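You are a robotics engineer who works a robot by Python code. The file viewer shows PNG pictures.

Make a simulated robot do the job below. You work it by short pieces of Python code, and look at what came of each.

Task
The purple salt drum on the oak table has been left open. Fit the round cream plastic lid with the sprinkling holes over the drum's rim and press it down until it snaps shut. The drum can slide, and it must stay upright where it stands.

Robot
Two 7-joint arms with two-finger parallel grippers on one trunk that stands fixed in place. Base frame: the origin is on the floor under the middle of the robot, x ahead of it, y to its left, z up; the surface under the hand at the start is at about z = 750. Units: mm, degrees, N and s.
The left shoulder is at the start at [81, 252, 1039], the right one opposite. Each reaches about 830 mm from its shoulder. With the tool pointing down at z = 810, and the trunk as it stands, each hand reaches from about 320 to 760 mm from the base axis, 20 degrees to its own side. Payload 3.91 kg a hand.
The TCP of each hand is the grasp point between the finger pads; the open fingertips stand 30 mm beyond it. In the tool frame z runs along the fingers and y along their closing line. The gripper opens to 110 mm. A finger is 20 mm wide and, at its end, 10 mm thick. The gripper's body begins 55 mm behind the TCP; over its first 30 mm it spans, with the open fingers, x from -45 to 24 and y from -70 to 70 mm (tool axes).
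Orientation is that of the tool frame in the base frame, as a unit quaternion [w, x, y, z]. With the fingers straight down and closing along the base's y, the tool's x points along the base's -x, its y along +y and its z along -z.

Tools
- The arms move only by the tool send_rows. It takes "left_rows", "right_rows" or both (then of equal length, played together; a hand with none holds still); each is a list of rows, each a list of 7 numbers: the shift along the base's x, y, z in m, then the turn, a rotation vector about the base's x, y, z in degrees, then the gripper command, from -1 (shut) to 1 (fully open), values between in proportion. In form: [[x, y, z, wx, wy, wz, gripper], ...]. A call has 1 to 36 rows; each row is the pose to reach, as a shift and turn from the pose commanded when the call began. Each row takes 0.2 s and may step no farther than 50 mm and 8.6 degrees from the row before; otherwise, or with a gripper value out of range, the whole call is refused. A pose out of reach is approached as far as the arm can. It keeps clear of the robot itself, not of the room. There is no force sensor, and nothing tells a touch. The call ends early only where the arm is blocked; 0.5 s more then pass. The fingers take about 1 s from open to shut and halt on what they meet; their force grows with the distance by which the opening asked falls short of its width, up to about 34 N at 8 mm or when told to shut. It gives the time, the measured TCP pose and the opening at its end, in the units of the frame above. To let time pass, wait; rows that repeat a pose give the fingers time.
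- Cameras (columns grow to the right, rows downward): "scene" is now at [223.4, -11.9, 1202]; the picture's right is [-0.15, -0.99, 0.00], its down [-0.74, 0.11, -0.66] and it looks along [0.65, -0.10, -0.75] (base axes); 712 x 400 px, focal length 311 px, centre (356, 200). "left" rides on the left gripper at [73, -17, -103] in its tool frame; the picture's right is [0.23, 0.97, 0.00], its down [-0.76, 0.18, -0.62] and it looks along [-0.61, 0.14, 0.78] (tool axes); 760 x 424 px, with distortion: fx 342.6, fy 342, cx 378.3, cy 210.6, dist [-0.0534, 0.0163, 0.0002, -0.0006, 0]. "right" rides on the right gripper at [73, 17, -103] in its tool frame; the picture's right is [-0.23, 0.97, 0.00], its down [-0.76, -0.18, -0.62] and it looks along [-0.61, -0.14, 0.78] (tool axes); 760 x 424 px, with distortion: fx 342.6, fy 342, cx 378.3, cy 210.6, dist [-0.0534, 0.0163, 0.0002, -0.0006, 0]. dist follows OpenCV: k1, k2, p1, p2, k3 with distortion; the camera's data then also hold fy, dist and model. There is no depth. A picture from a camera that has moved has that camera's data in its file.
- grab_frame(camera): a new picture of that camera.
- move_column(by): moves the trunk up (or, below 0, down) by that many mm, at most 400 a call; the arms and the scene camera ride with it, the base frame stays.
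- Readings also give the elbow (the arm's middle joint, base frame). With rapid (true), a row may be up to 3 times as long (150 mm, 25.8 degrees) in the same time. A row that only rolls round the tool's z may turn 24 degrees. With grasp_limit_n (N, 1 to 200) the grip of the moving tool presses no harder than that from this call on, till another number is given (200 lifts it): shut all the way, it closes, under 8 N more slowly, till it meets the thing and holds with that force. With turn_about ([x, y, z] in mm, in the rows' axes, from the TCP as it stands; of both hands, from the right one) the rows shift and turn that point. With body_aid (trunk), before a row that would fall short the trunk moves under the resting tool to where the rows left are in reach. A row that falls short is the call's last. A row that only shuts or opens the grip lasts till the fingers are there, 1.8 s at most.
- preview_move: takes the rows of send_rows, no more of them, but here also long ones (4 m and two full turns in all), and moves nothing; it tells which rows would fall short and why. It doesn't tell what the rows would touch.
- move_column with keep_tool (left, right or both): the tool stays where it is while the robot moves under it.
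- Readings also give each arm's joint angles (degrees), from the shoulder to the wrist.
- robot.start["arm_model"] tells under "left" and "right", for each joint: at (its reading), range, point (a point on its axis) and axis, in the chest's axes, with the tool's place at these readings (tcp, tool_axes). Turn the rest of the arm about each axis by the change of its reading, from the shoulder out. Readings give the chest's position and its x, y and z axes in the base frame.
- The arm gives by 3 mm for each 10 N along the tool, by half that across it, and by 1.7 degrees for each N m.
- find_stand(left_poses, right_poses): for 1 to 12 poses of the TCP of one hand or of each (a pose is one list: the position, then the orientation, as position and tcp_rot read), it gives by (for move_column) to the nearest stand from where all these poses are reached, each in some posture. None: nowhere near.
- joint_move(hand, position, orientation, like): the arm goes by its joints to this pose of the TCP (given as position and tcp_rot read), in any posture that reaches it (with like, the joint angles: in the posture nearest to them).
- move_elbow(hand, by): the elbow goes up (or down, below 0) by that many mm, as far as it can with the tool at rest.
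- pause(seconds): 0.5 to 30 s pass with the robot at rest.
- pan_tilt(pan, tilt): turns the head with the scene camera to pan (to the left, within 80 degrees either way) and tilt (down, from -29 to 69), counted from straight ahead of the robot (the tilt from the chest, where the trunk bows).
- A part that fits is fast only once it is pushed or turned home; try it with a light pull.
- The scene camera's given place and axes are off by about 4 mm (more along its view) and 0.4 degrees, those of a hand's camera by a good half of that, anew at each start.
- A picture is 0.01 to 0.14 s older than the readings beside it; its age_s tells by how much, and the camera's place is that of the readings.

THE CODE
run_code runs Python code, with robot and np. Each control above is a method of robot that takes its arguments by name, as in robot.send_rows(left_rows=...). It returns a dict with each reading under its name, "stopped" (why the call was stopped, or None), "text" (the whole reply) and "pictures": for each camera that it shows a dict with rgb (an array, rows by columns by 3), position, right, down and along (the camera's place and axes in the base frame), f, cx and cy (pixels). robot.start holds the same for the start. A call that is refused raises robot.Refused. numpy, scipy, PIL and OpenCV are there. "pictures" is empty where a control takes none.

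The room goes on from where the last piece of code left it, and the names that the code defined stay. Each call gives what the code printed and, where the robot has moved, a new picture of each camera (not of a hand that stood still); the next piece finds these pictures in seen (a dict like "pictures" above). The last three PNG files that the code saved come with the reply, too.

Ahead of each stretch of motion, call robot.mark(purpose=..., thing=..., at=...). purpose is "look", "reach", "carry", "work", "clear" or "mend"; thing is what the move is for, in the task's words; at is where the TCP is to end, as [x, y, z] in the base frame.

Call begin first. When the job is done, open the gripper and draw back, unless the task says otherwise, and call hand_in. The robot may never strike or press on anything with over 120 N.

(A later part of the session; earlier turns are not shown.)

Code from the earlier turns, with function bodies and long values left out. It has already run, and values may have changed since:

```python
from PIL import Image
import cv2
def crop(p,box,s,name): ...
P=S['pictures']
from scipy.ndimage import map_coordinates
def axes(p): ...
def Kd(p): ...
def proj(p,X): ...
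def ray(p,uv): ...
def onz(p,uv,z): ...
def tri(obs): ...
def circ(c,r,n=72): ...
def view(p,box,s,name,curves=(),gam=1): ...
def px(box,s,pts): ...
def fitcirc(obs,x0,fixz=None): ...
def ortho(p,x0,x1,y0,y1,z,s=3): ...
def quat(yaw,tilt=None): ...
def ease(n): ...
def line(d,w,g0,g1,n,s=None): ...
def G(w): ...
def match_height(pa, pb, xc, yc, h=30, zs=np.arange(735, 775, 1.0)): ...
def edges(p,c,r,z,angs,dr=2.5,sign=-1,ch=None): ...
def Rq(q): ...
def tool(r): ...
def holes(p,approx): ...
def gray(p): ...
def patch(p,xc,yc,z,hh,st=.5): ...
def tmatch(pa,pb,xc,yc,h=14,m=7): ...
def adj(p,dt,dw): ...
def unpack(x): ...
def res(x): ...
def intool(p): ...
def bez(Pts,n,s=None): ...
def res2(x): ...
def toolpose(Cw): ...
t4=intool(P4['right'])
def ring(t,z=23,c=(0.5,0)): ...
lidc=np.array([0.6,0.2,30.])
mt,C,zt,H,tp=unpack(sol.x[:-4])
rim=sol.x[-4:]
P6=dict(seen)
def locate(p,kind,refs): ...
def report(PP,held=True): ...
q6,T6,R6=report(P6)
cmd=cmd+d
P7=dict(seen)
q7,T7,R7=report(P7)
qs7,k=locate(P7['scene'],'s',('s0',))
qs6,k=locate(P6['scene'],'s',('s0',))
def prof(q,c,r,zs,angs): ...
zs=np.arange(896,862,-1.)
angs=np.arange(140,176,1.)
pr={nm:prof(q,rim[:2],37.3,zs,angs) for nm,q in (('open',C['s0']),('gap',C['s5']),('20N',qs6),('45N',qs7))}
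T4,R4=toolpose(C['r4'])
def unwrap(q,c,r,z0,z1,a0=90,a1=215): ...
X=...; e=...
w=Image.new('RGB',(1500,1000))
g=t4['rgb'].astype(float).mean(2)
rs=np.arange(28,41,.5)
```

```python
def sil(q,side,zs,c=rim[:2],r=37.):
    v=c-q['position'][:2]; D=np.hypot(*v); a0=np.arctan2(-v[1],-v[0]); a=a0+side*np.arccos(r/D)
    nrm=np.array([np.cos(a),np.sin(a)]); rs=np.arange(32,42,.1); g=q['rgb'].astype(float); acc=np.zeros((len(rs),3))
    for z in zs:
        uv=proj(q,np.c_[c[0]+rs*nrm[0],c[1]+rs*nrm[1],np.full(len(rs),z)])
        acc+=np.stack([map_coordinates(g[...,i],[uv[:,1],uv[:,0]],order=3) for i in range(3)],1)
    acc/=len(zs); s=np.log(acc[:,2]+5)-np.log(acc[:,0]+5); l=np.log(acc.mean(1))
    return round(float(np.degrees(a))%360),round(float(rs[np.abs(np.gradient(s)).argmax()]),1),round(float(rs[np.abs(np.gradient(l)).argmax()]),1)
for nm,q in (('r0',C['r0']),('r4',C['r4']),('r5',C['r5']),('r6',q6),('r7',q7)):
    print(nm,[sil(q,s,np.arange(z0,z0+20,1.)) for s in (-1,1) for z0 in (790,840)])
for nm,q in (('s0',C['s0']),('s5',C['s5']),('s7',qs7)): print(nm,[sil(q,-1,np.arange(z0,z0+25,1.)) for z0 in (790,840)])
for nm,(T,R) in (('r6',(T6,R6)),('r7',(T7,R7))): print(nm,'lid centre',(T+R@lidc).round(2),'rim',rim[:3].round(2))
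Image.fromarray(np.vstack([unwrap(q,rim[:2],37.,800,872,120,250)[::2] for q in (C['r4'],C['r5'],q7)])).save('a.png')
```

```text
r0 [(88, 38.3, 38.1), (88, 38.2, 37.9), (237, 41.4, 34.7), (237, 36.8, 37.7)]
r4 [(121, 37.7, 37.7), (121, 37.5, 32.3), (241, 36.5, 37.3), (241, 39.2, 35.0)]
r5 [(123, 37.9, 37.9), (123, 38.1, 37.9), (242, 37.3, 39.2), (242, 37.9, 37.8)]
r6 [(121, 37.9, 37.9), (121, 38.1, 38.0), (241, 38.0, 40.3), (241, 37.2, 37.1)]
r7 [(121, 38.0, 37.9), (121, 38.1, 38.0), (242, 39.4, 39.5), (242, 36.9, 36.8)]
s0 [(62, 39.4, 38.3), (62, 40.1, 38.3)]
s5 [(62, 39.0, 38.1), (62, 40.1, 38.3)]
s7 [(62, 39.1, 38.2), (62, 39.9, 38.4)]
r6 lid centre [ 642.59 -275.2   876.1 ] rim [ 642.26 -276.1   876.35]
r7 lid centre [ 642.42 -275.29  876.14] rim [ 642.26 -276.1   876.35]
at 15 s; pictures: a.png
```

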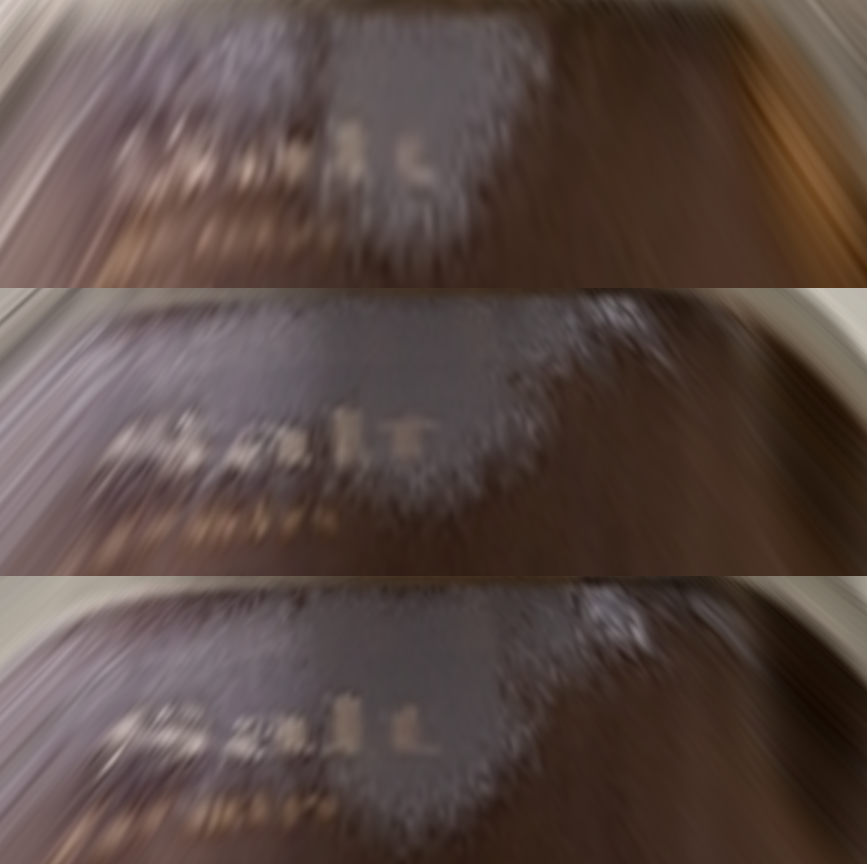

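```python
rs=np.arange(32,42,.5); print(rs.tolist())
for nm,angs_ in (('r0',(0,45,88,120,162,205,237,270,315)),('r4',(112,121,150,181,210,245))):
    q=C[nm]; g=q['rgb'].astype(float)[...,1]
    for a in angs_:
        out=[]
        for r in rs:
            aa=np.radians(np.arange(a-4,a+4.1,1)); uv=proj(q,np.c_[rim[0]+r*np.cos(aa),rim[1]+r*np.sin(aa),np.full(len(aa),876.4)]); out.append(int(map_coordinates(g,[uv[:,1],uv[:,0]],order=3).mean()))
        print(nm,a,out)
view(C['r4'],(310,25,380,95),14,'a.png',gam=.8); view(C['r4'],(380,25,450,95),14,'b.png',gam=.8)
view(C['l0'],(0,155,45,215),16,'c.png')
```

```text
[32.0, 32.5, 33.0, 33.5, 34.0, 34.5, 35.0, 35.5, 36.0, 36.5, 37.0, 37.5, 38.0, 38.5, 39.0, 39.5, 40.0, 40.5, 41.0, 41.5]
r0 0 [71, 68, 64, 65, 79, 100, 113, 118, 133, 165, 185, 158, 97, 52, 43, 51, 57, 58, 60, 61]
r0 45 [82, 82, 81, 81, 89, 104, 110, 118, 161, 228, 254, 220, 175, 153, 149, 145, 139, 132, 125, 119]
r0 88 [62, 65, 65, 69, 91, 122, 143, 167, 215, 257, 248, 172, 92, 74, 87, 91, 91, 93, 95, 96]
r0 120 [59, 59, 56, 51, 81, 157, 201, 205, 211, 217, 211, 195, 182, 162, 136, 130, 141, 140, 129, 128]
r0 162 [78, 78, 67, 52, 101, 195, 230, 195, 154, 150, 145, 111, 93, 94, 83, 61, 50, 51, 53, 54]
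r0 205 [71, 71, 64, 55, 100, 198, 251, 201, 120, 102, 101, 69, 43, 46, 58, 65, 65, 64, 64, 63]
r0 237 [97, 109, 121, 139, 170, 217, 248, 226, 168, 125, 119, 106, 66, 46, 53, 60, 61, 62, 59, 54]
r0 270 [171, 175, 178, 180, 190, 213, 232, 233, 210, 169, 134, 124, 127, 133, 138, 139, 138, 140, 146, 147]
r0 315 [140, 141, 140, 142, 154, 173, 190, 196, 196, 199, 195, 172, 134, 100, 80, 70, 67, 67, 68, 68]
r4 112 [151, 142, 133, 126, 128, 157, 168, 170, 207, 229, 216, 114, 40, 47, 47, 46, 47, 44, 37, 31]
r4 121 [62, 65, 68, 65, 87, 166, 181, 178, 193, 203, 200, 99, 46, 55, 55, 54, 53, 53, 54, 46]
r4 150 [65, 64, 64, 57, 69, 179, 200, 185, 158, 157, 157, 130, 119, 112, 106, 103, 97, 89, 101, 97]
r4 181 [92, 92, 90, 86, 104, 194, 226, 208, 91, 92, 100, 58, 54, 72, 83, 84, 86, 87, 88, 88]
r4 210 [85, 86, 87, 82, 86, 206, 248, 219, 101, 86, 95, 55, 36, 34, 37, 38, 40, 43, 45, 47]
r4 245 [89, 99, 107, 110, 120, 204, 245, 238, 168, 108, 116, 116, 82, 78, 80, 79, 79, 79, 78, 79]
at 15 s; pictures: a.png, b.png, c.png
```

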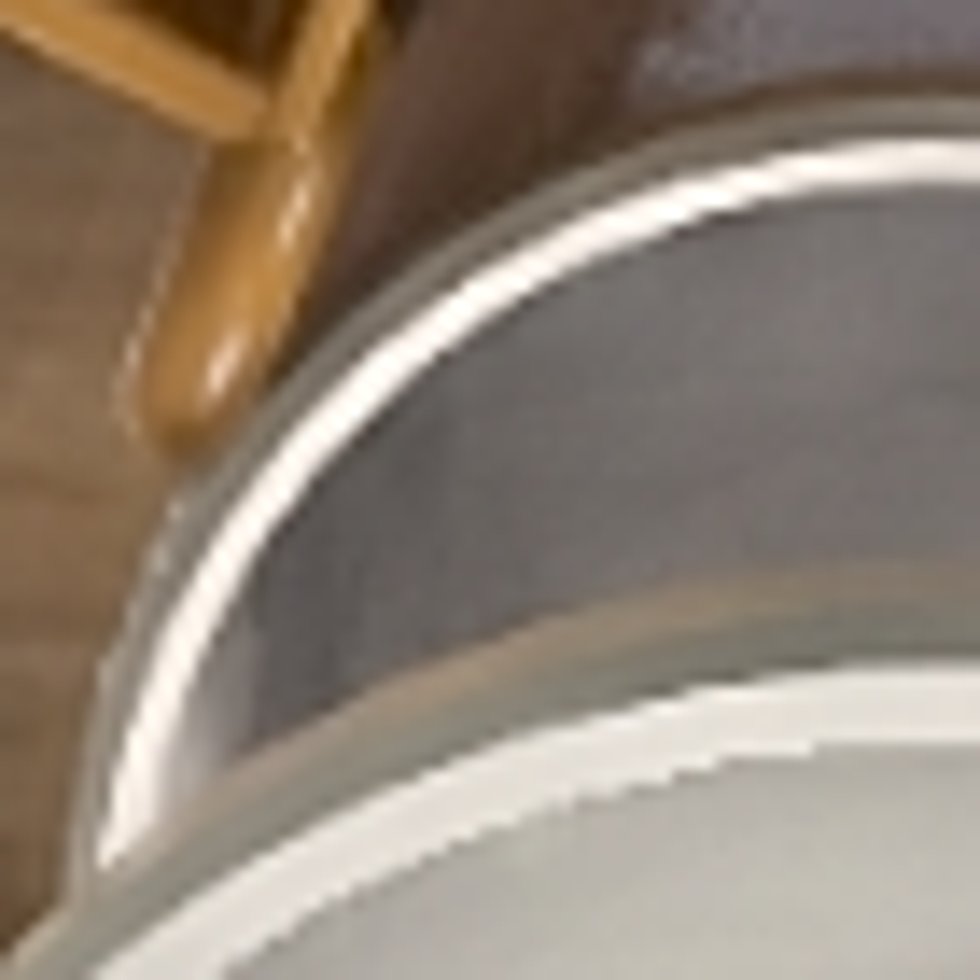

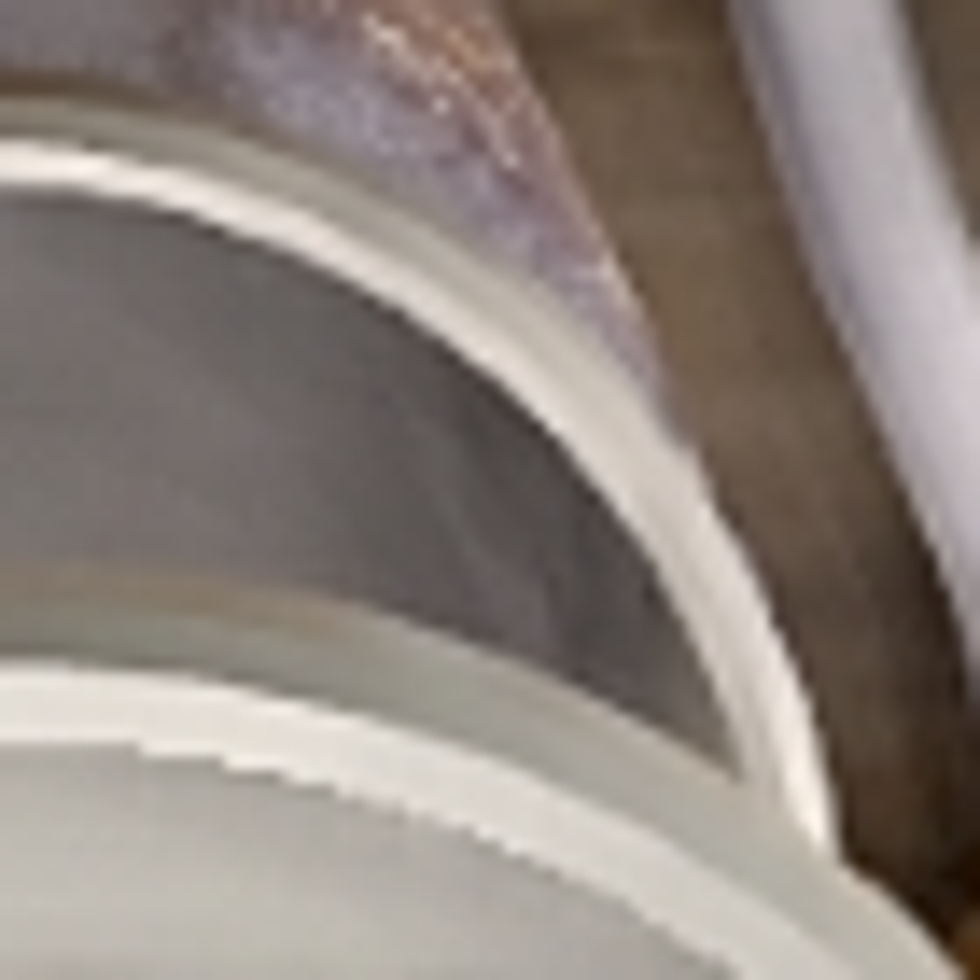

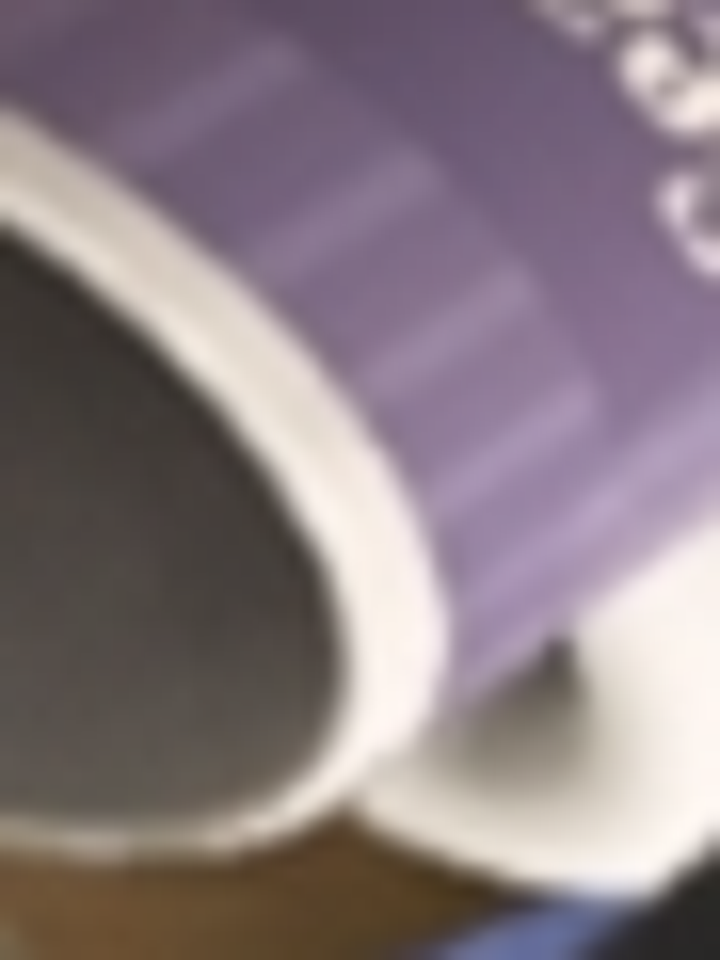

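```python
d=np.array([0,0,-5.5])
rows=[[0,0,z/1000,0,0,0,-1] for z in (-2,-4,-5.5)]
robot.mark(purpose='work',thing='round cream plastic lid',at=[642.8,-275.5,904])
r8=robot.send_rows(right_rows=rows); cmd=cmd+d; print(cmd); print(r8['text'])
P8={k:robot.grab_frame(camera=k)['pictures'][k] for k in ('right','scene')}
q8,T8,R8=report(P8)
crop(P8['right'],(275,0,485,240),5,'a.png')
crop(P8['scene'],(430,85,520,175),11,'b.png')
```

```text
[ 642.92341255 -276.76092921  886.67602909]
time_s: 16.2
left_position: [407.2, 407.1, 1083.3]
left_tcp_rot: [0.001, 0.001, 1.0, -0.001]
left_grip_width: 110.0
left_joint angles: [168.4, 71.0, -101.0, 106.5, 114.0, -115.5, 39.6]
left_elbow: [180.3, 559.4, 1128.2]
right_position: [642.4, -276.8, 906.8]
right_tcp_rot: [0.01, -0.13, 0.991, 0.002]
right_grip_width: 75.9
right_joint angles: [128.2, 35.2, -87.7, 68.1, -88.6, 94.9, -162.0]
right_elbow: [368.6, -419.1, 1061.8]
right joints allow a turn about the tool's z of: [330.0, -10.0]
trunk travel left (down, up): [-300.0, 214.0]
chest position: [63.5, 1.3, 1048.5]
chest axes: [[0.8333, -0.0005, -0.5529], [0.0, 1.0, -0.0009], [0.5529, 0.0008, 0.8333]]
head pan, tilt: [-8.6, 48.6]
n 177 TCP [ 642.4  -275.41  906.09] [ 0.02    0.0039 -0.9998] rim in tool [ 0.92 -0.59 29.73]
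[[ 0.01464027  0.04903144]
 [-0.13067214  0.07325597]
 [ 0.02424422  0.42824322]
 [ 0.16130396  0.3239592 ]]
at 16 s; pictures: scene, a.png, b.png
```

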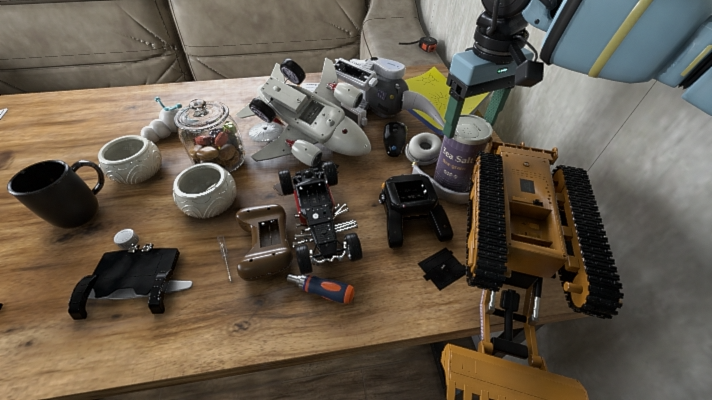

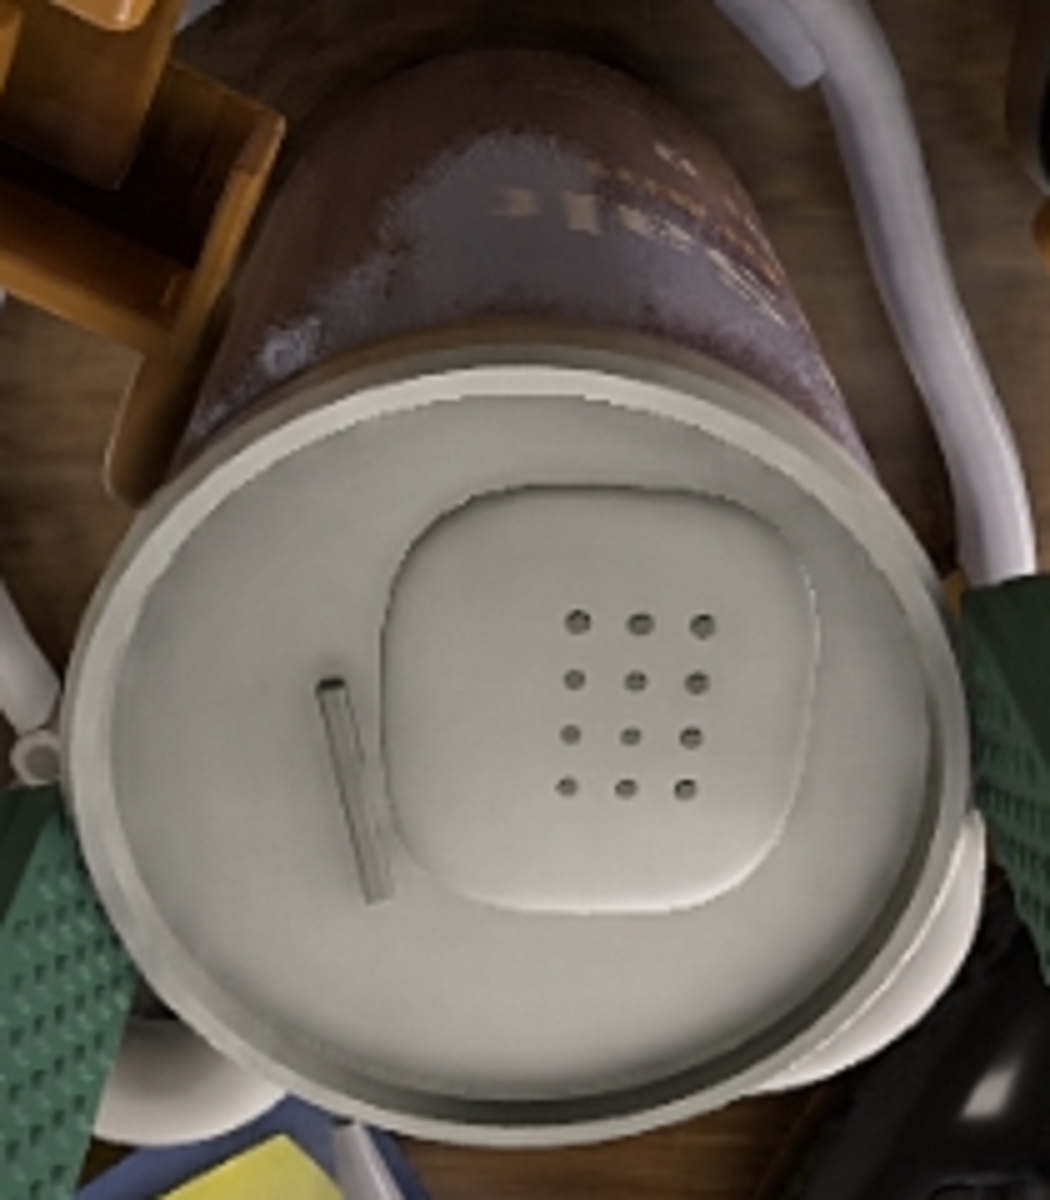

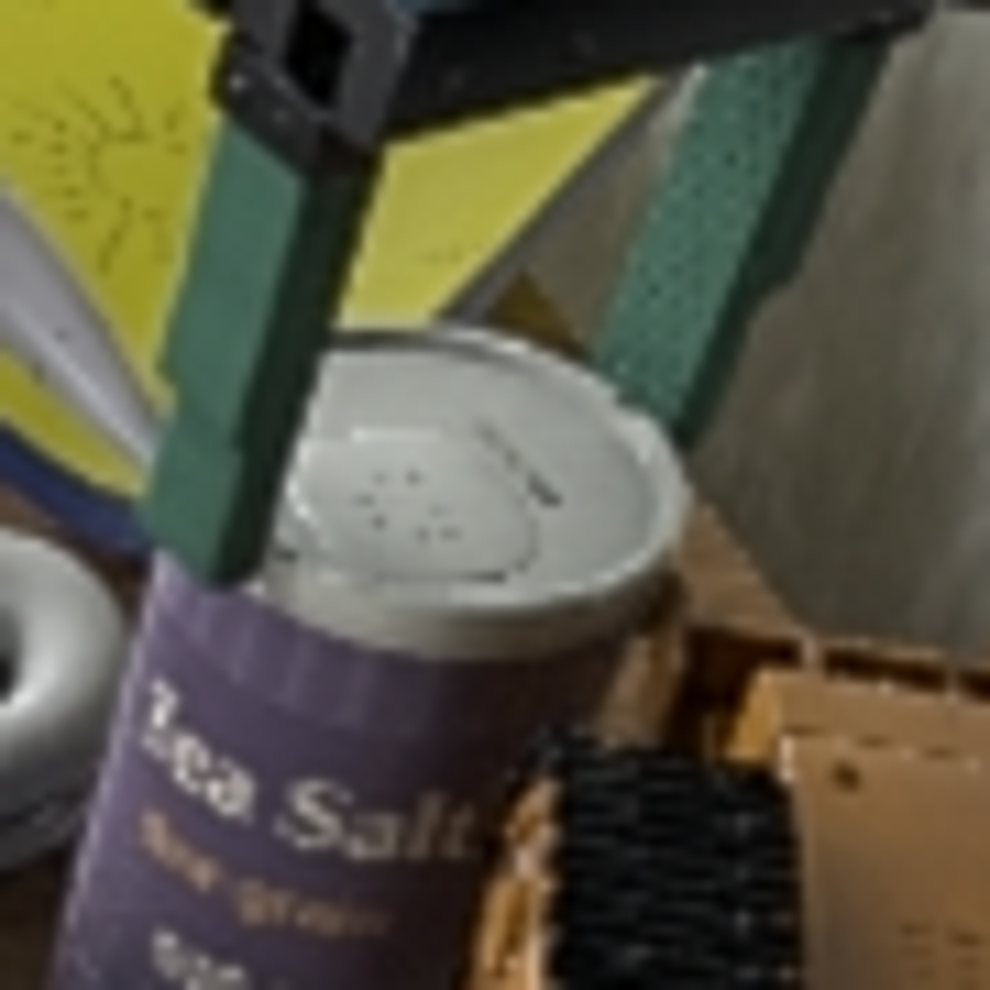

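```python
d=np.array([0.1,1.2,911.0-cmd[2]])
rows=[[d[0]*k/1000,d[1]*k/1000,d[2]*k/1000,0,0,0,-1] for k in (0.2,0.5,0.75,0.9,1)]
robot.mark(purpose='work',thing='round cream plastic lid',at=(cmd+d).tolist())
r9=robot.send_rows(right_rows=rows); cmd=cmd+d; print(cmd); print(r9['text'])
P9={k:robot.grab_frame(camera=k)['pictures'][k] for k in ('right','scene')}
q9,T9,R9=report(P9)
qs9,k=locate(P9['scene'],'s',('s0',))
zs=np.arange(892,864,-1.); angs=np.arange(140,176,1.)
a7=prof(qs7,rim[:2],37.3,zs,angs);a9=prof(qs9,rim[:2],37.3,zs,angs)
for i,z in enumerate(zs): print(z,a7[i].round(),a9[i].round())
crop(P9['right'],(275,0,485,240),5,'a.png')
crop(P9['scene'],(430,85,520,175),11,'b.png')
Image.fromarray(np.vstack([unwrap(q,rim[:2],37.3,845,894) for q in (qs7,qs9)])).save('c.png')
```

```text
[ 643.02341255 -275.56092921  911.        ]
time_s: 17.6
left_position: [408.6, 404.2, 1082.5]
left_tcp_rot: [0.0, 0.001, 1.0, 0.0]
left_grip_width: 110.0
left_joint angles: [168.5, 70.9, -100.9, 106.4, 114.0, -115.6, 39.6]
left_elbow: [180.3, 559.4, 1128.2]
right_position: [642.3, -275.5, 909.4]
right_tcp_rot: [0.001, -0.131, 0.991, 0.001]
right_grip_width: 75.9
right_joint angles: [128.7, 34.8, -87.6, 67.8, -88.2, 96.4, -161.7]
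right_elbow: [371.0, -414.6, 1064.4]
right joints allow a turn about the tool's z of: [330.0, -10.0]
trunk travel left (down, up): [-300.0, 214.0]
chest position: [64.3, -0.6, 1048.6]
chest axes: [[0.8319, 0.0001, -0.5549], [0.0, 1.0, 0.0001], [0.5549, -0.0001, 0.8319]]
head pan, tilt: [-8.6, 48.6]
n 172 TCP [ 641.73 -274.46  909.87] [ 1.1e-03 -5.0e-04 -1.0e+00] rim in tool [-0.06 -1.69 33.53]
[[ 0.03267178  0.0656413 ]
 [-0.08665572  0.07046094]
 [ 0.10136786  0.23053195]
 [ 0.08338561  0.08958772]]
892.0 [147. 150. 144.] [140. 144. 137.]
891.0 [149. 152. 146.] [137. 140. 134.]
890.0 [148. 151. 145.] [136. 139. 133.]
889.0 [144. 148. 141.] [133. 136. 130.]
888.0 [138. 141. 135.] [131. 135. 129.]
887.0 [130. 134. 128.] [138. 141. 135.]
886.0 [131. 135. 128.] [145. 148. 142.]
885.0 [140. 143. 137.] [141. 143. 136.]
884.0 [149. 152. 146.] [127. 128. 121.]
883.0 [152. 155. 148.] [115. 114. 106.]
882.0 [145. 147. 140.] [107. 105.  97.]
881.0 [130. 131. 124.] [105. 102.  93.]
880.0 [116. 116. 108.] [106. 102.  92.]
879.0 [107. 106.  97.] [105. 101.  92.]
878.0 [106. 103.  94.] [104.  99.  90.]
877.0 [107. 103.  94.] [103.  98.  90.]
876.0 [107. 103.  94.] [102.  96.  90.]
875.0 [105. 101.  92.] [93. 86. 83.]
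874.0 [106. 100.  93.] [75. 68. 68.]
873.0 [104.  98.  93.] [58. 51. 54.]
872.0 [91. 85. 82.] [50. 42. 48.]
871.0 [71. 64. 64.] [50. 42. 50.]
870.0 [55. 47. 51.] [52. 44. 52.]
869.0 [50. 42. 49.] [53. 44. 54.]
868.0 [52. 44. 52.] [54. 45. 54.]
867.0 [54. 45. 55.] [54. 45. 54.]
866.0 [54. 46. 55.] [54. 45. 54.]
865.0 [54. 46. 55.] [54. 45. 55.]
at 18 s; pictures: scene, right, a.png, b.png, c.png
```

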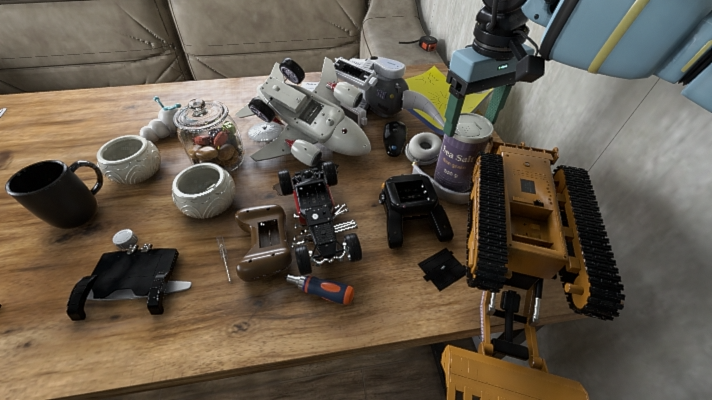

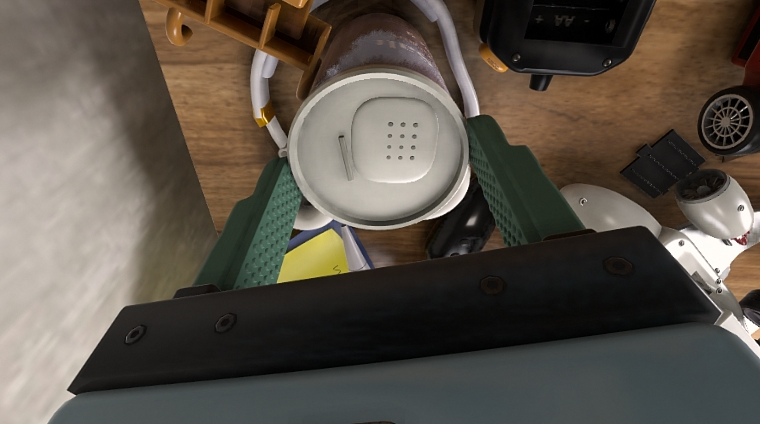

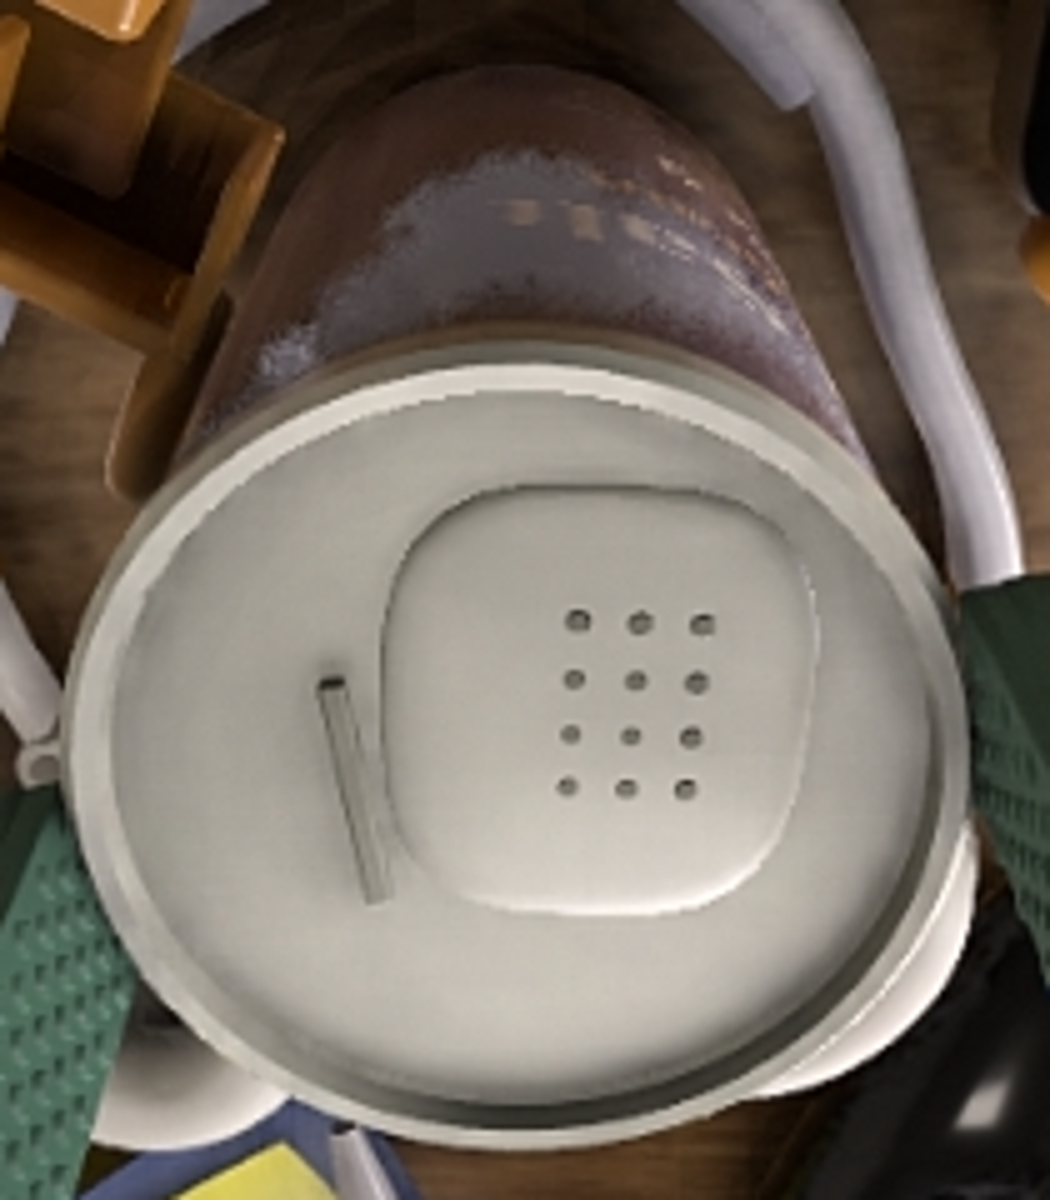

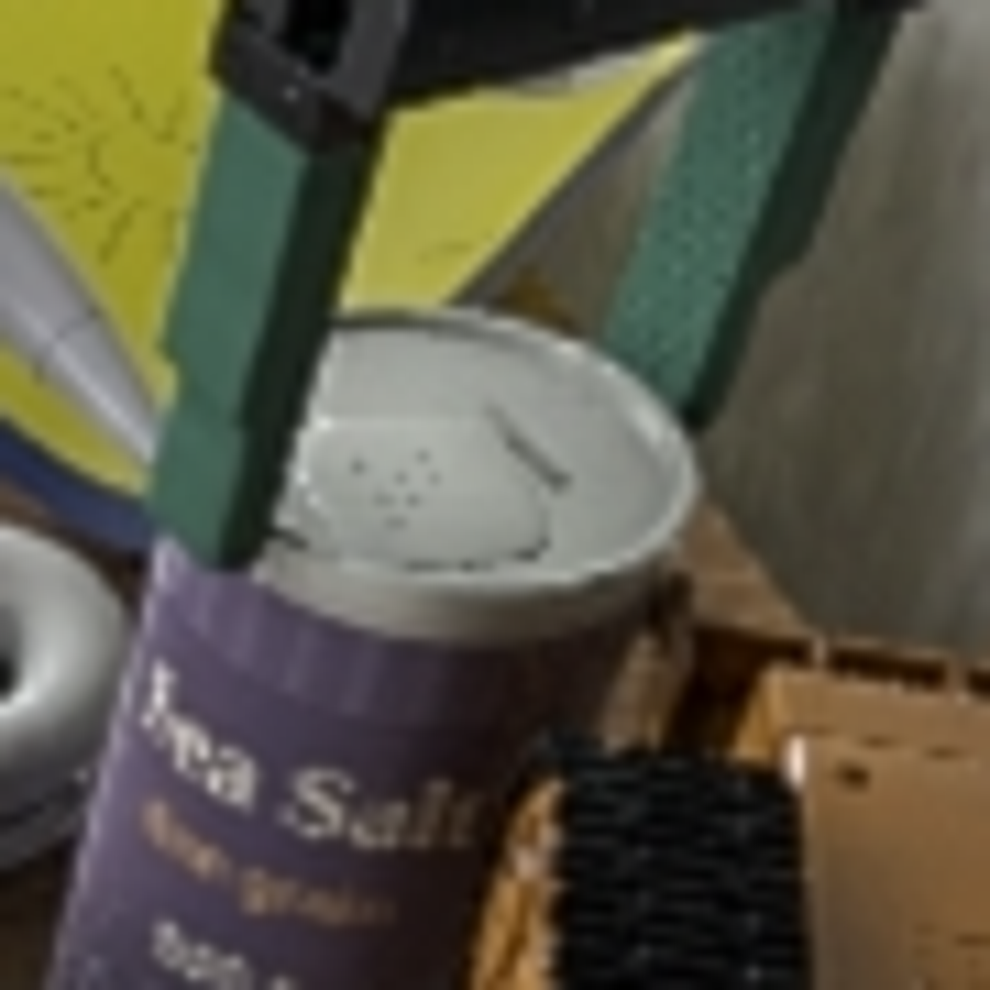

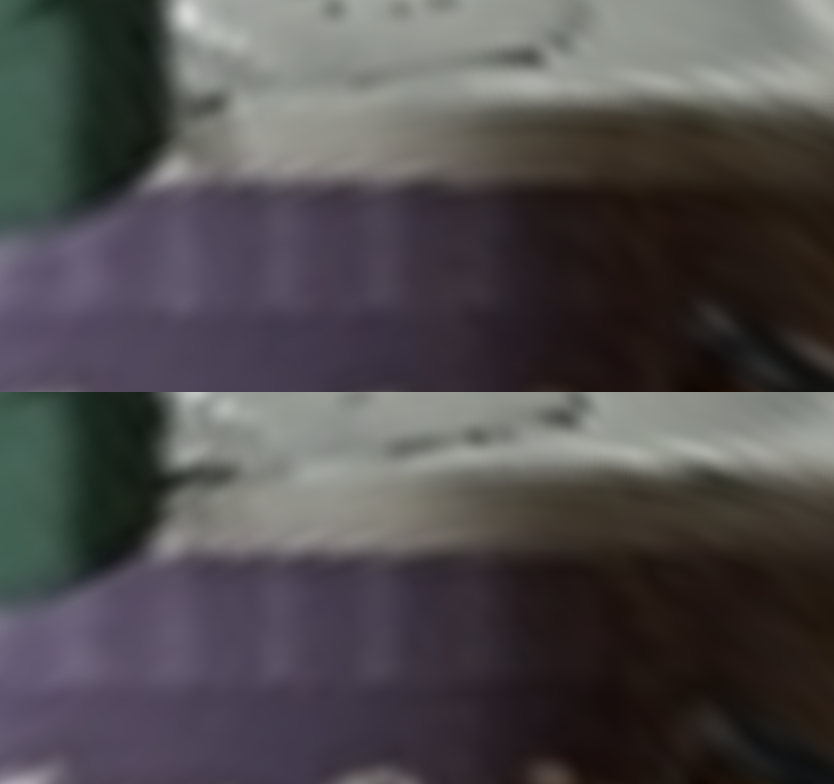

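```python
dz=906.2-cmd[2]
rows=[[0.0002,-0.0002,dz*0.55/1000,0,0,0,-1],[0.0004,-0.0004,dz/1000,0,0,0,-1]]
robot.mark(purpose='carry',thing='purple salt drum',at=[643.4,-276,906.2])
r10=robot.send_rows(right_rows=rows); cmd=cmd+[0.4,-0.4,dz]; print(r10['right_position'])
rows=[[0,0,0,0,0,0,G(92)]]+[[-0.02*k*k,0,0.095*k,0,0,0,G(92+18*min(1,k*1.5))] for k in ease(7)]
robot.mark(purpose='clear',thing='round cream plastic lid',at=(cmd+[-20,0,95]).tolist())
r11=robot.send_rows(right_rows=rows); cmd=cmd+[-20,0,95]; print(r11['text'])
```

```text
[642.0, -274.7, 906.4]
time_s: 20.5
left_position: [408.3, 404.3, 1082.2]
left_tcp_rot: [0.0, 0.001, 1.0, 0.0]
left_grip_width: 110.0
left_joint angles: [168.4, 71.0, -101.0, 106.4, 114.0, -115.6, 39.6]
left_elbow: [180.3, 559.4, 1128.2]
right_position: [620.7, -276.1, 1000.1]
right_tcp_rot: [0.003, -0.129, 0.992, 0.0]
right_grip_width: 108.2
right_joint angles: [136.4, 35.4, -84.3, 68.9, -84.9, 105.6, -160.2]
right_elbow: [364.6, -419.4, 1103.7]
right joints allow a turn about the tool's z of: [330.0, -10.0]
trunk travel left (down, up): [-300.0, 214.0]
chest position: [64.0, -0.5, 1048.7]
chest axes: [[0.8321, 0.0, -0.5546], [0.0, 1.0, 0.0], [0.5546, 0.0, 0.8321]]
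head pan, tilt: [-8.6, 48.6]
at 21 s; pictures: scene, right
```

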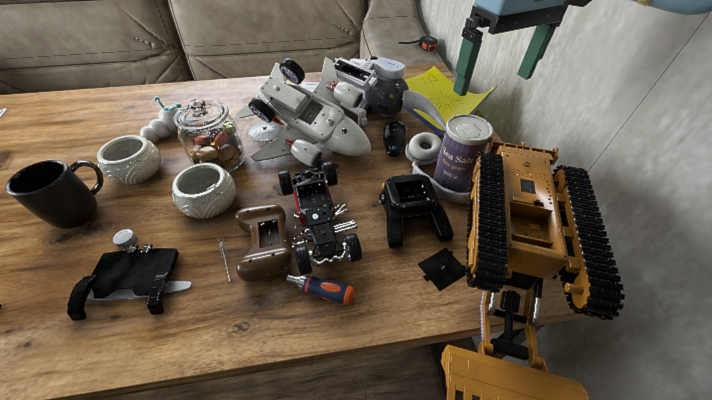

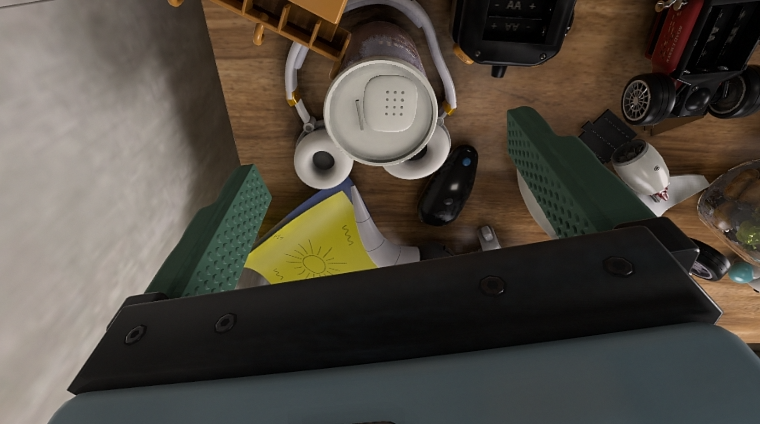

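```python
PF=dict(seen); qf,Tf,Rf=report(PF,held=False); qsf,k=locate(PF['scene'],'s',('s0',))
ef=edges(qf,(642,-275),37.5,883,np.r_[np.arange(-40,41,5),np.arange(150,216,5)],dr=2.5)
print('lid',fitcirc([(qf,ef)],[642,-275,883,37],883.0),'drum at start',rim.round(1))
af=prof(qsf,rim[:2],37.3,zs,angs); print([(z,int(a),int(b)) for z,a,b in zip(zs,a7[:,1],af[:,1])])
crop(PF['scene'],(430,95,520,205),9,'a.png')
Image.fromarray(np.vstack([P['scene']['rgb'],PF['scene']['rgb']])).save('b.png')
```

```text
n 140 TCP [ 621.35 -276.85 1000.56] [ 0.0051  0.0019 -1.    ] rim in tool [-19.74  -4.69 124.31]
lid (array([ 641.67, -274.74,  881.31,   37.71]), np.float64(0.48)) drum at start [ 642.3 -276.1  876.3   34.3]
[(np.float64(892.0), 150, 174), (np.float64(891.0), 152, 172), (np.float64(890.0), 151, 169), (np.float64(889.0), 147, 167), (np.float64(888.0), 140, 163), (np.float64(887.0), 133, 158), (np.float64(886.0), 134, 157), (np.float64(885.0), 143, 161), (np.float64(884.0), 152, 167), (np.float64(883.0), 154, 172), (np.float64(882.0), 146, 169), (np.float64(881.0), 131, 149), (np.float64(880.0), 115, 125), (np.float64(879.0), 105, 108), (np.float64(878.0), 102, 101), (np.float64(877.0), 103, 101), (np.float64(876.0), 102, 101), (np.float64(875.0), 100, 99), (np.float64(874.0), 100, 97), (np.float64(873.0), 97, 98), (np.float64(872.0), 84, 93), (np.float64(871.0), 63, 77), (np.float64(870.0), 47, 57), (np.float64(869.0), 42, 44), (np.float64(868.0), 43, 42), (np.float64(867.0), 45, 43), (np.float64(866.0), 45, 44), (np.float64(865.0), 45, 44)]
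at 21 s; pictures: a.png, b.png
```

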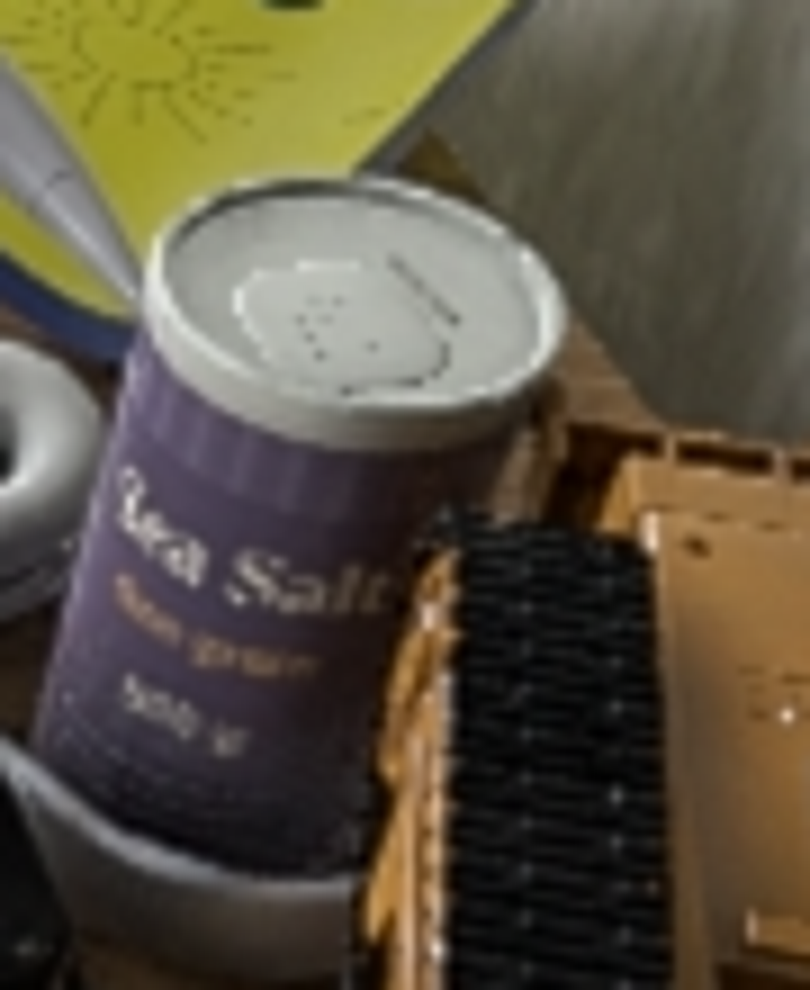

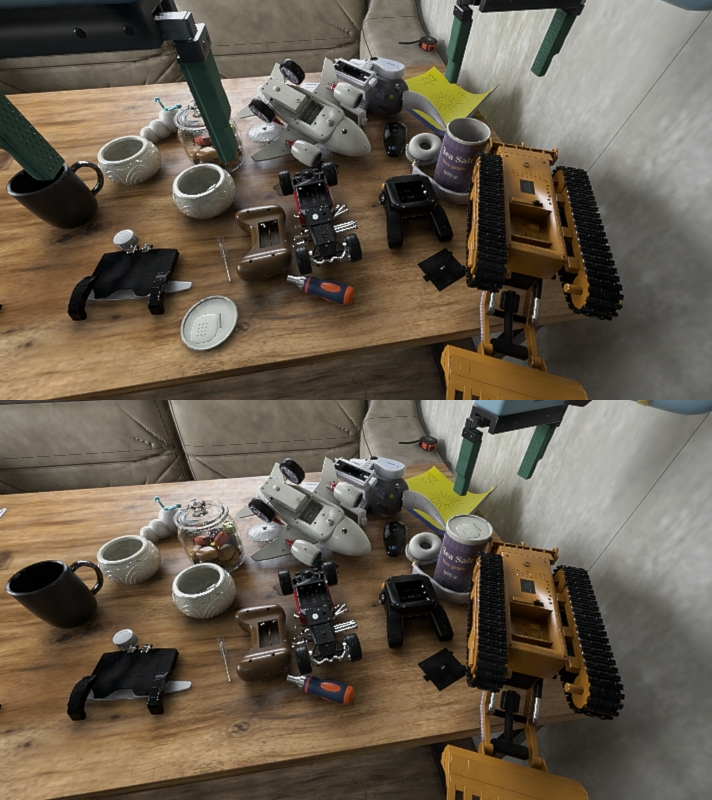

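Request:
hand_in()

```text
Handed in.
```

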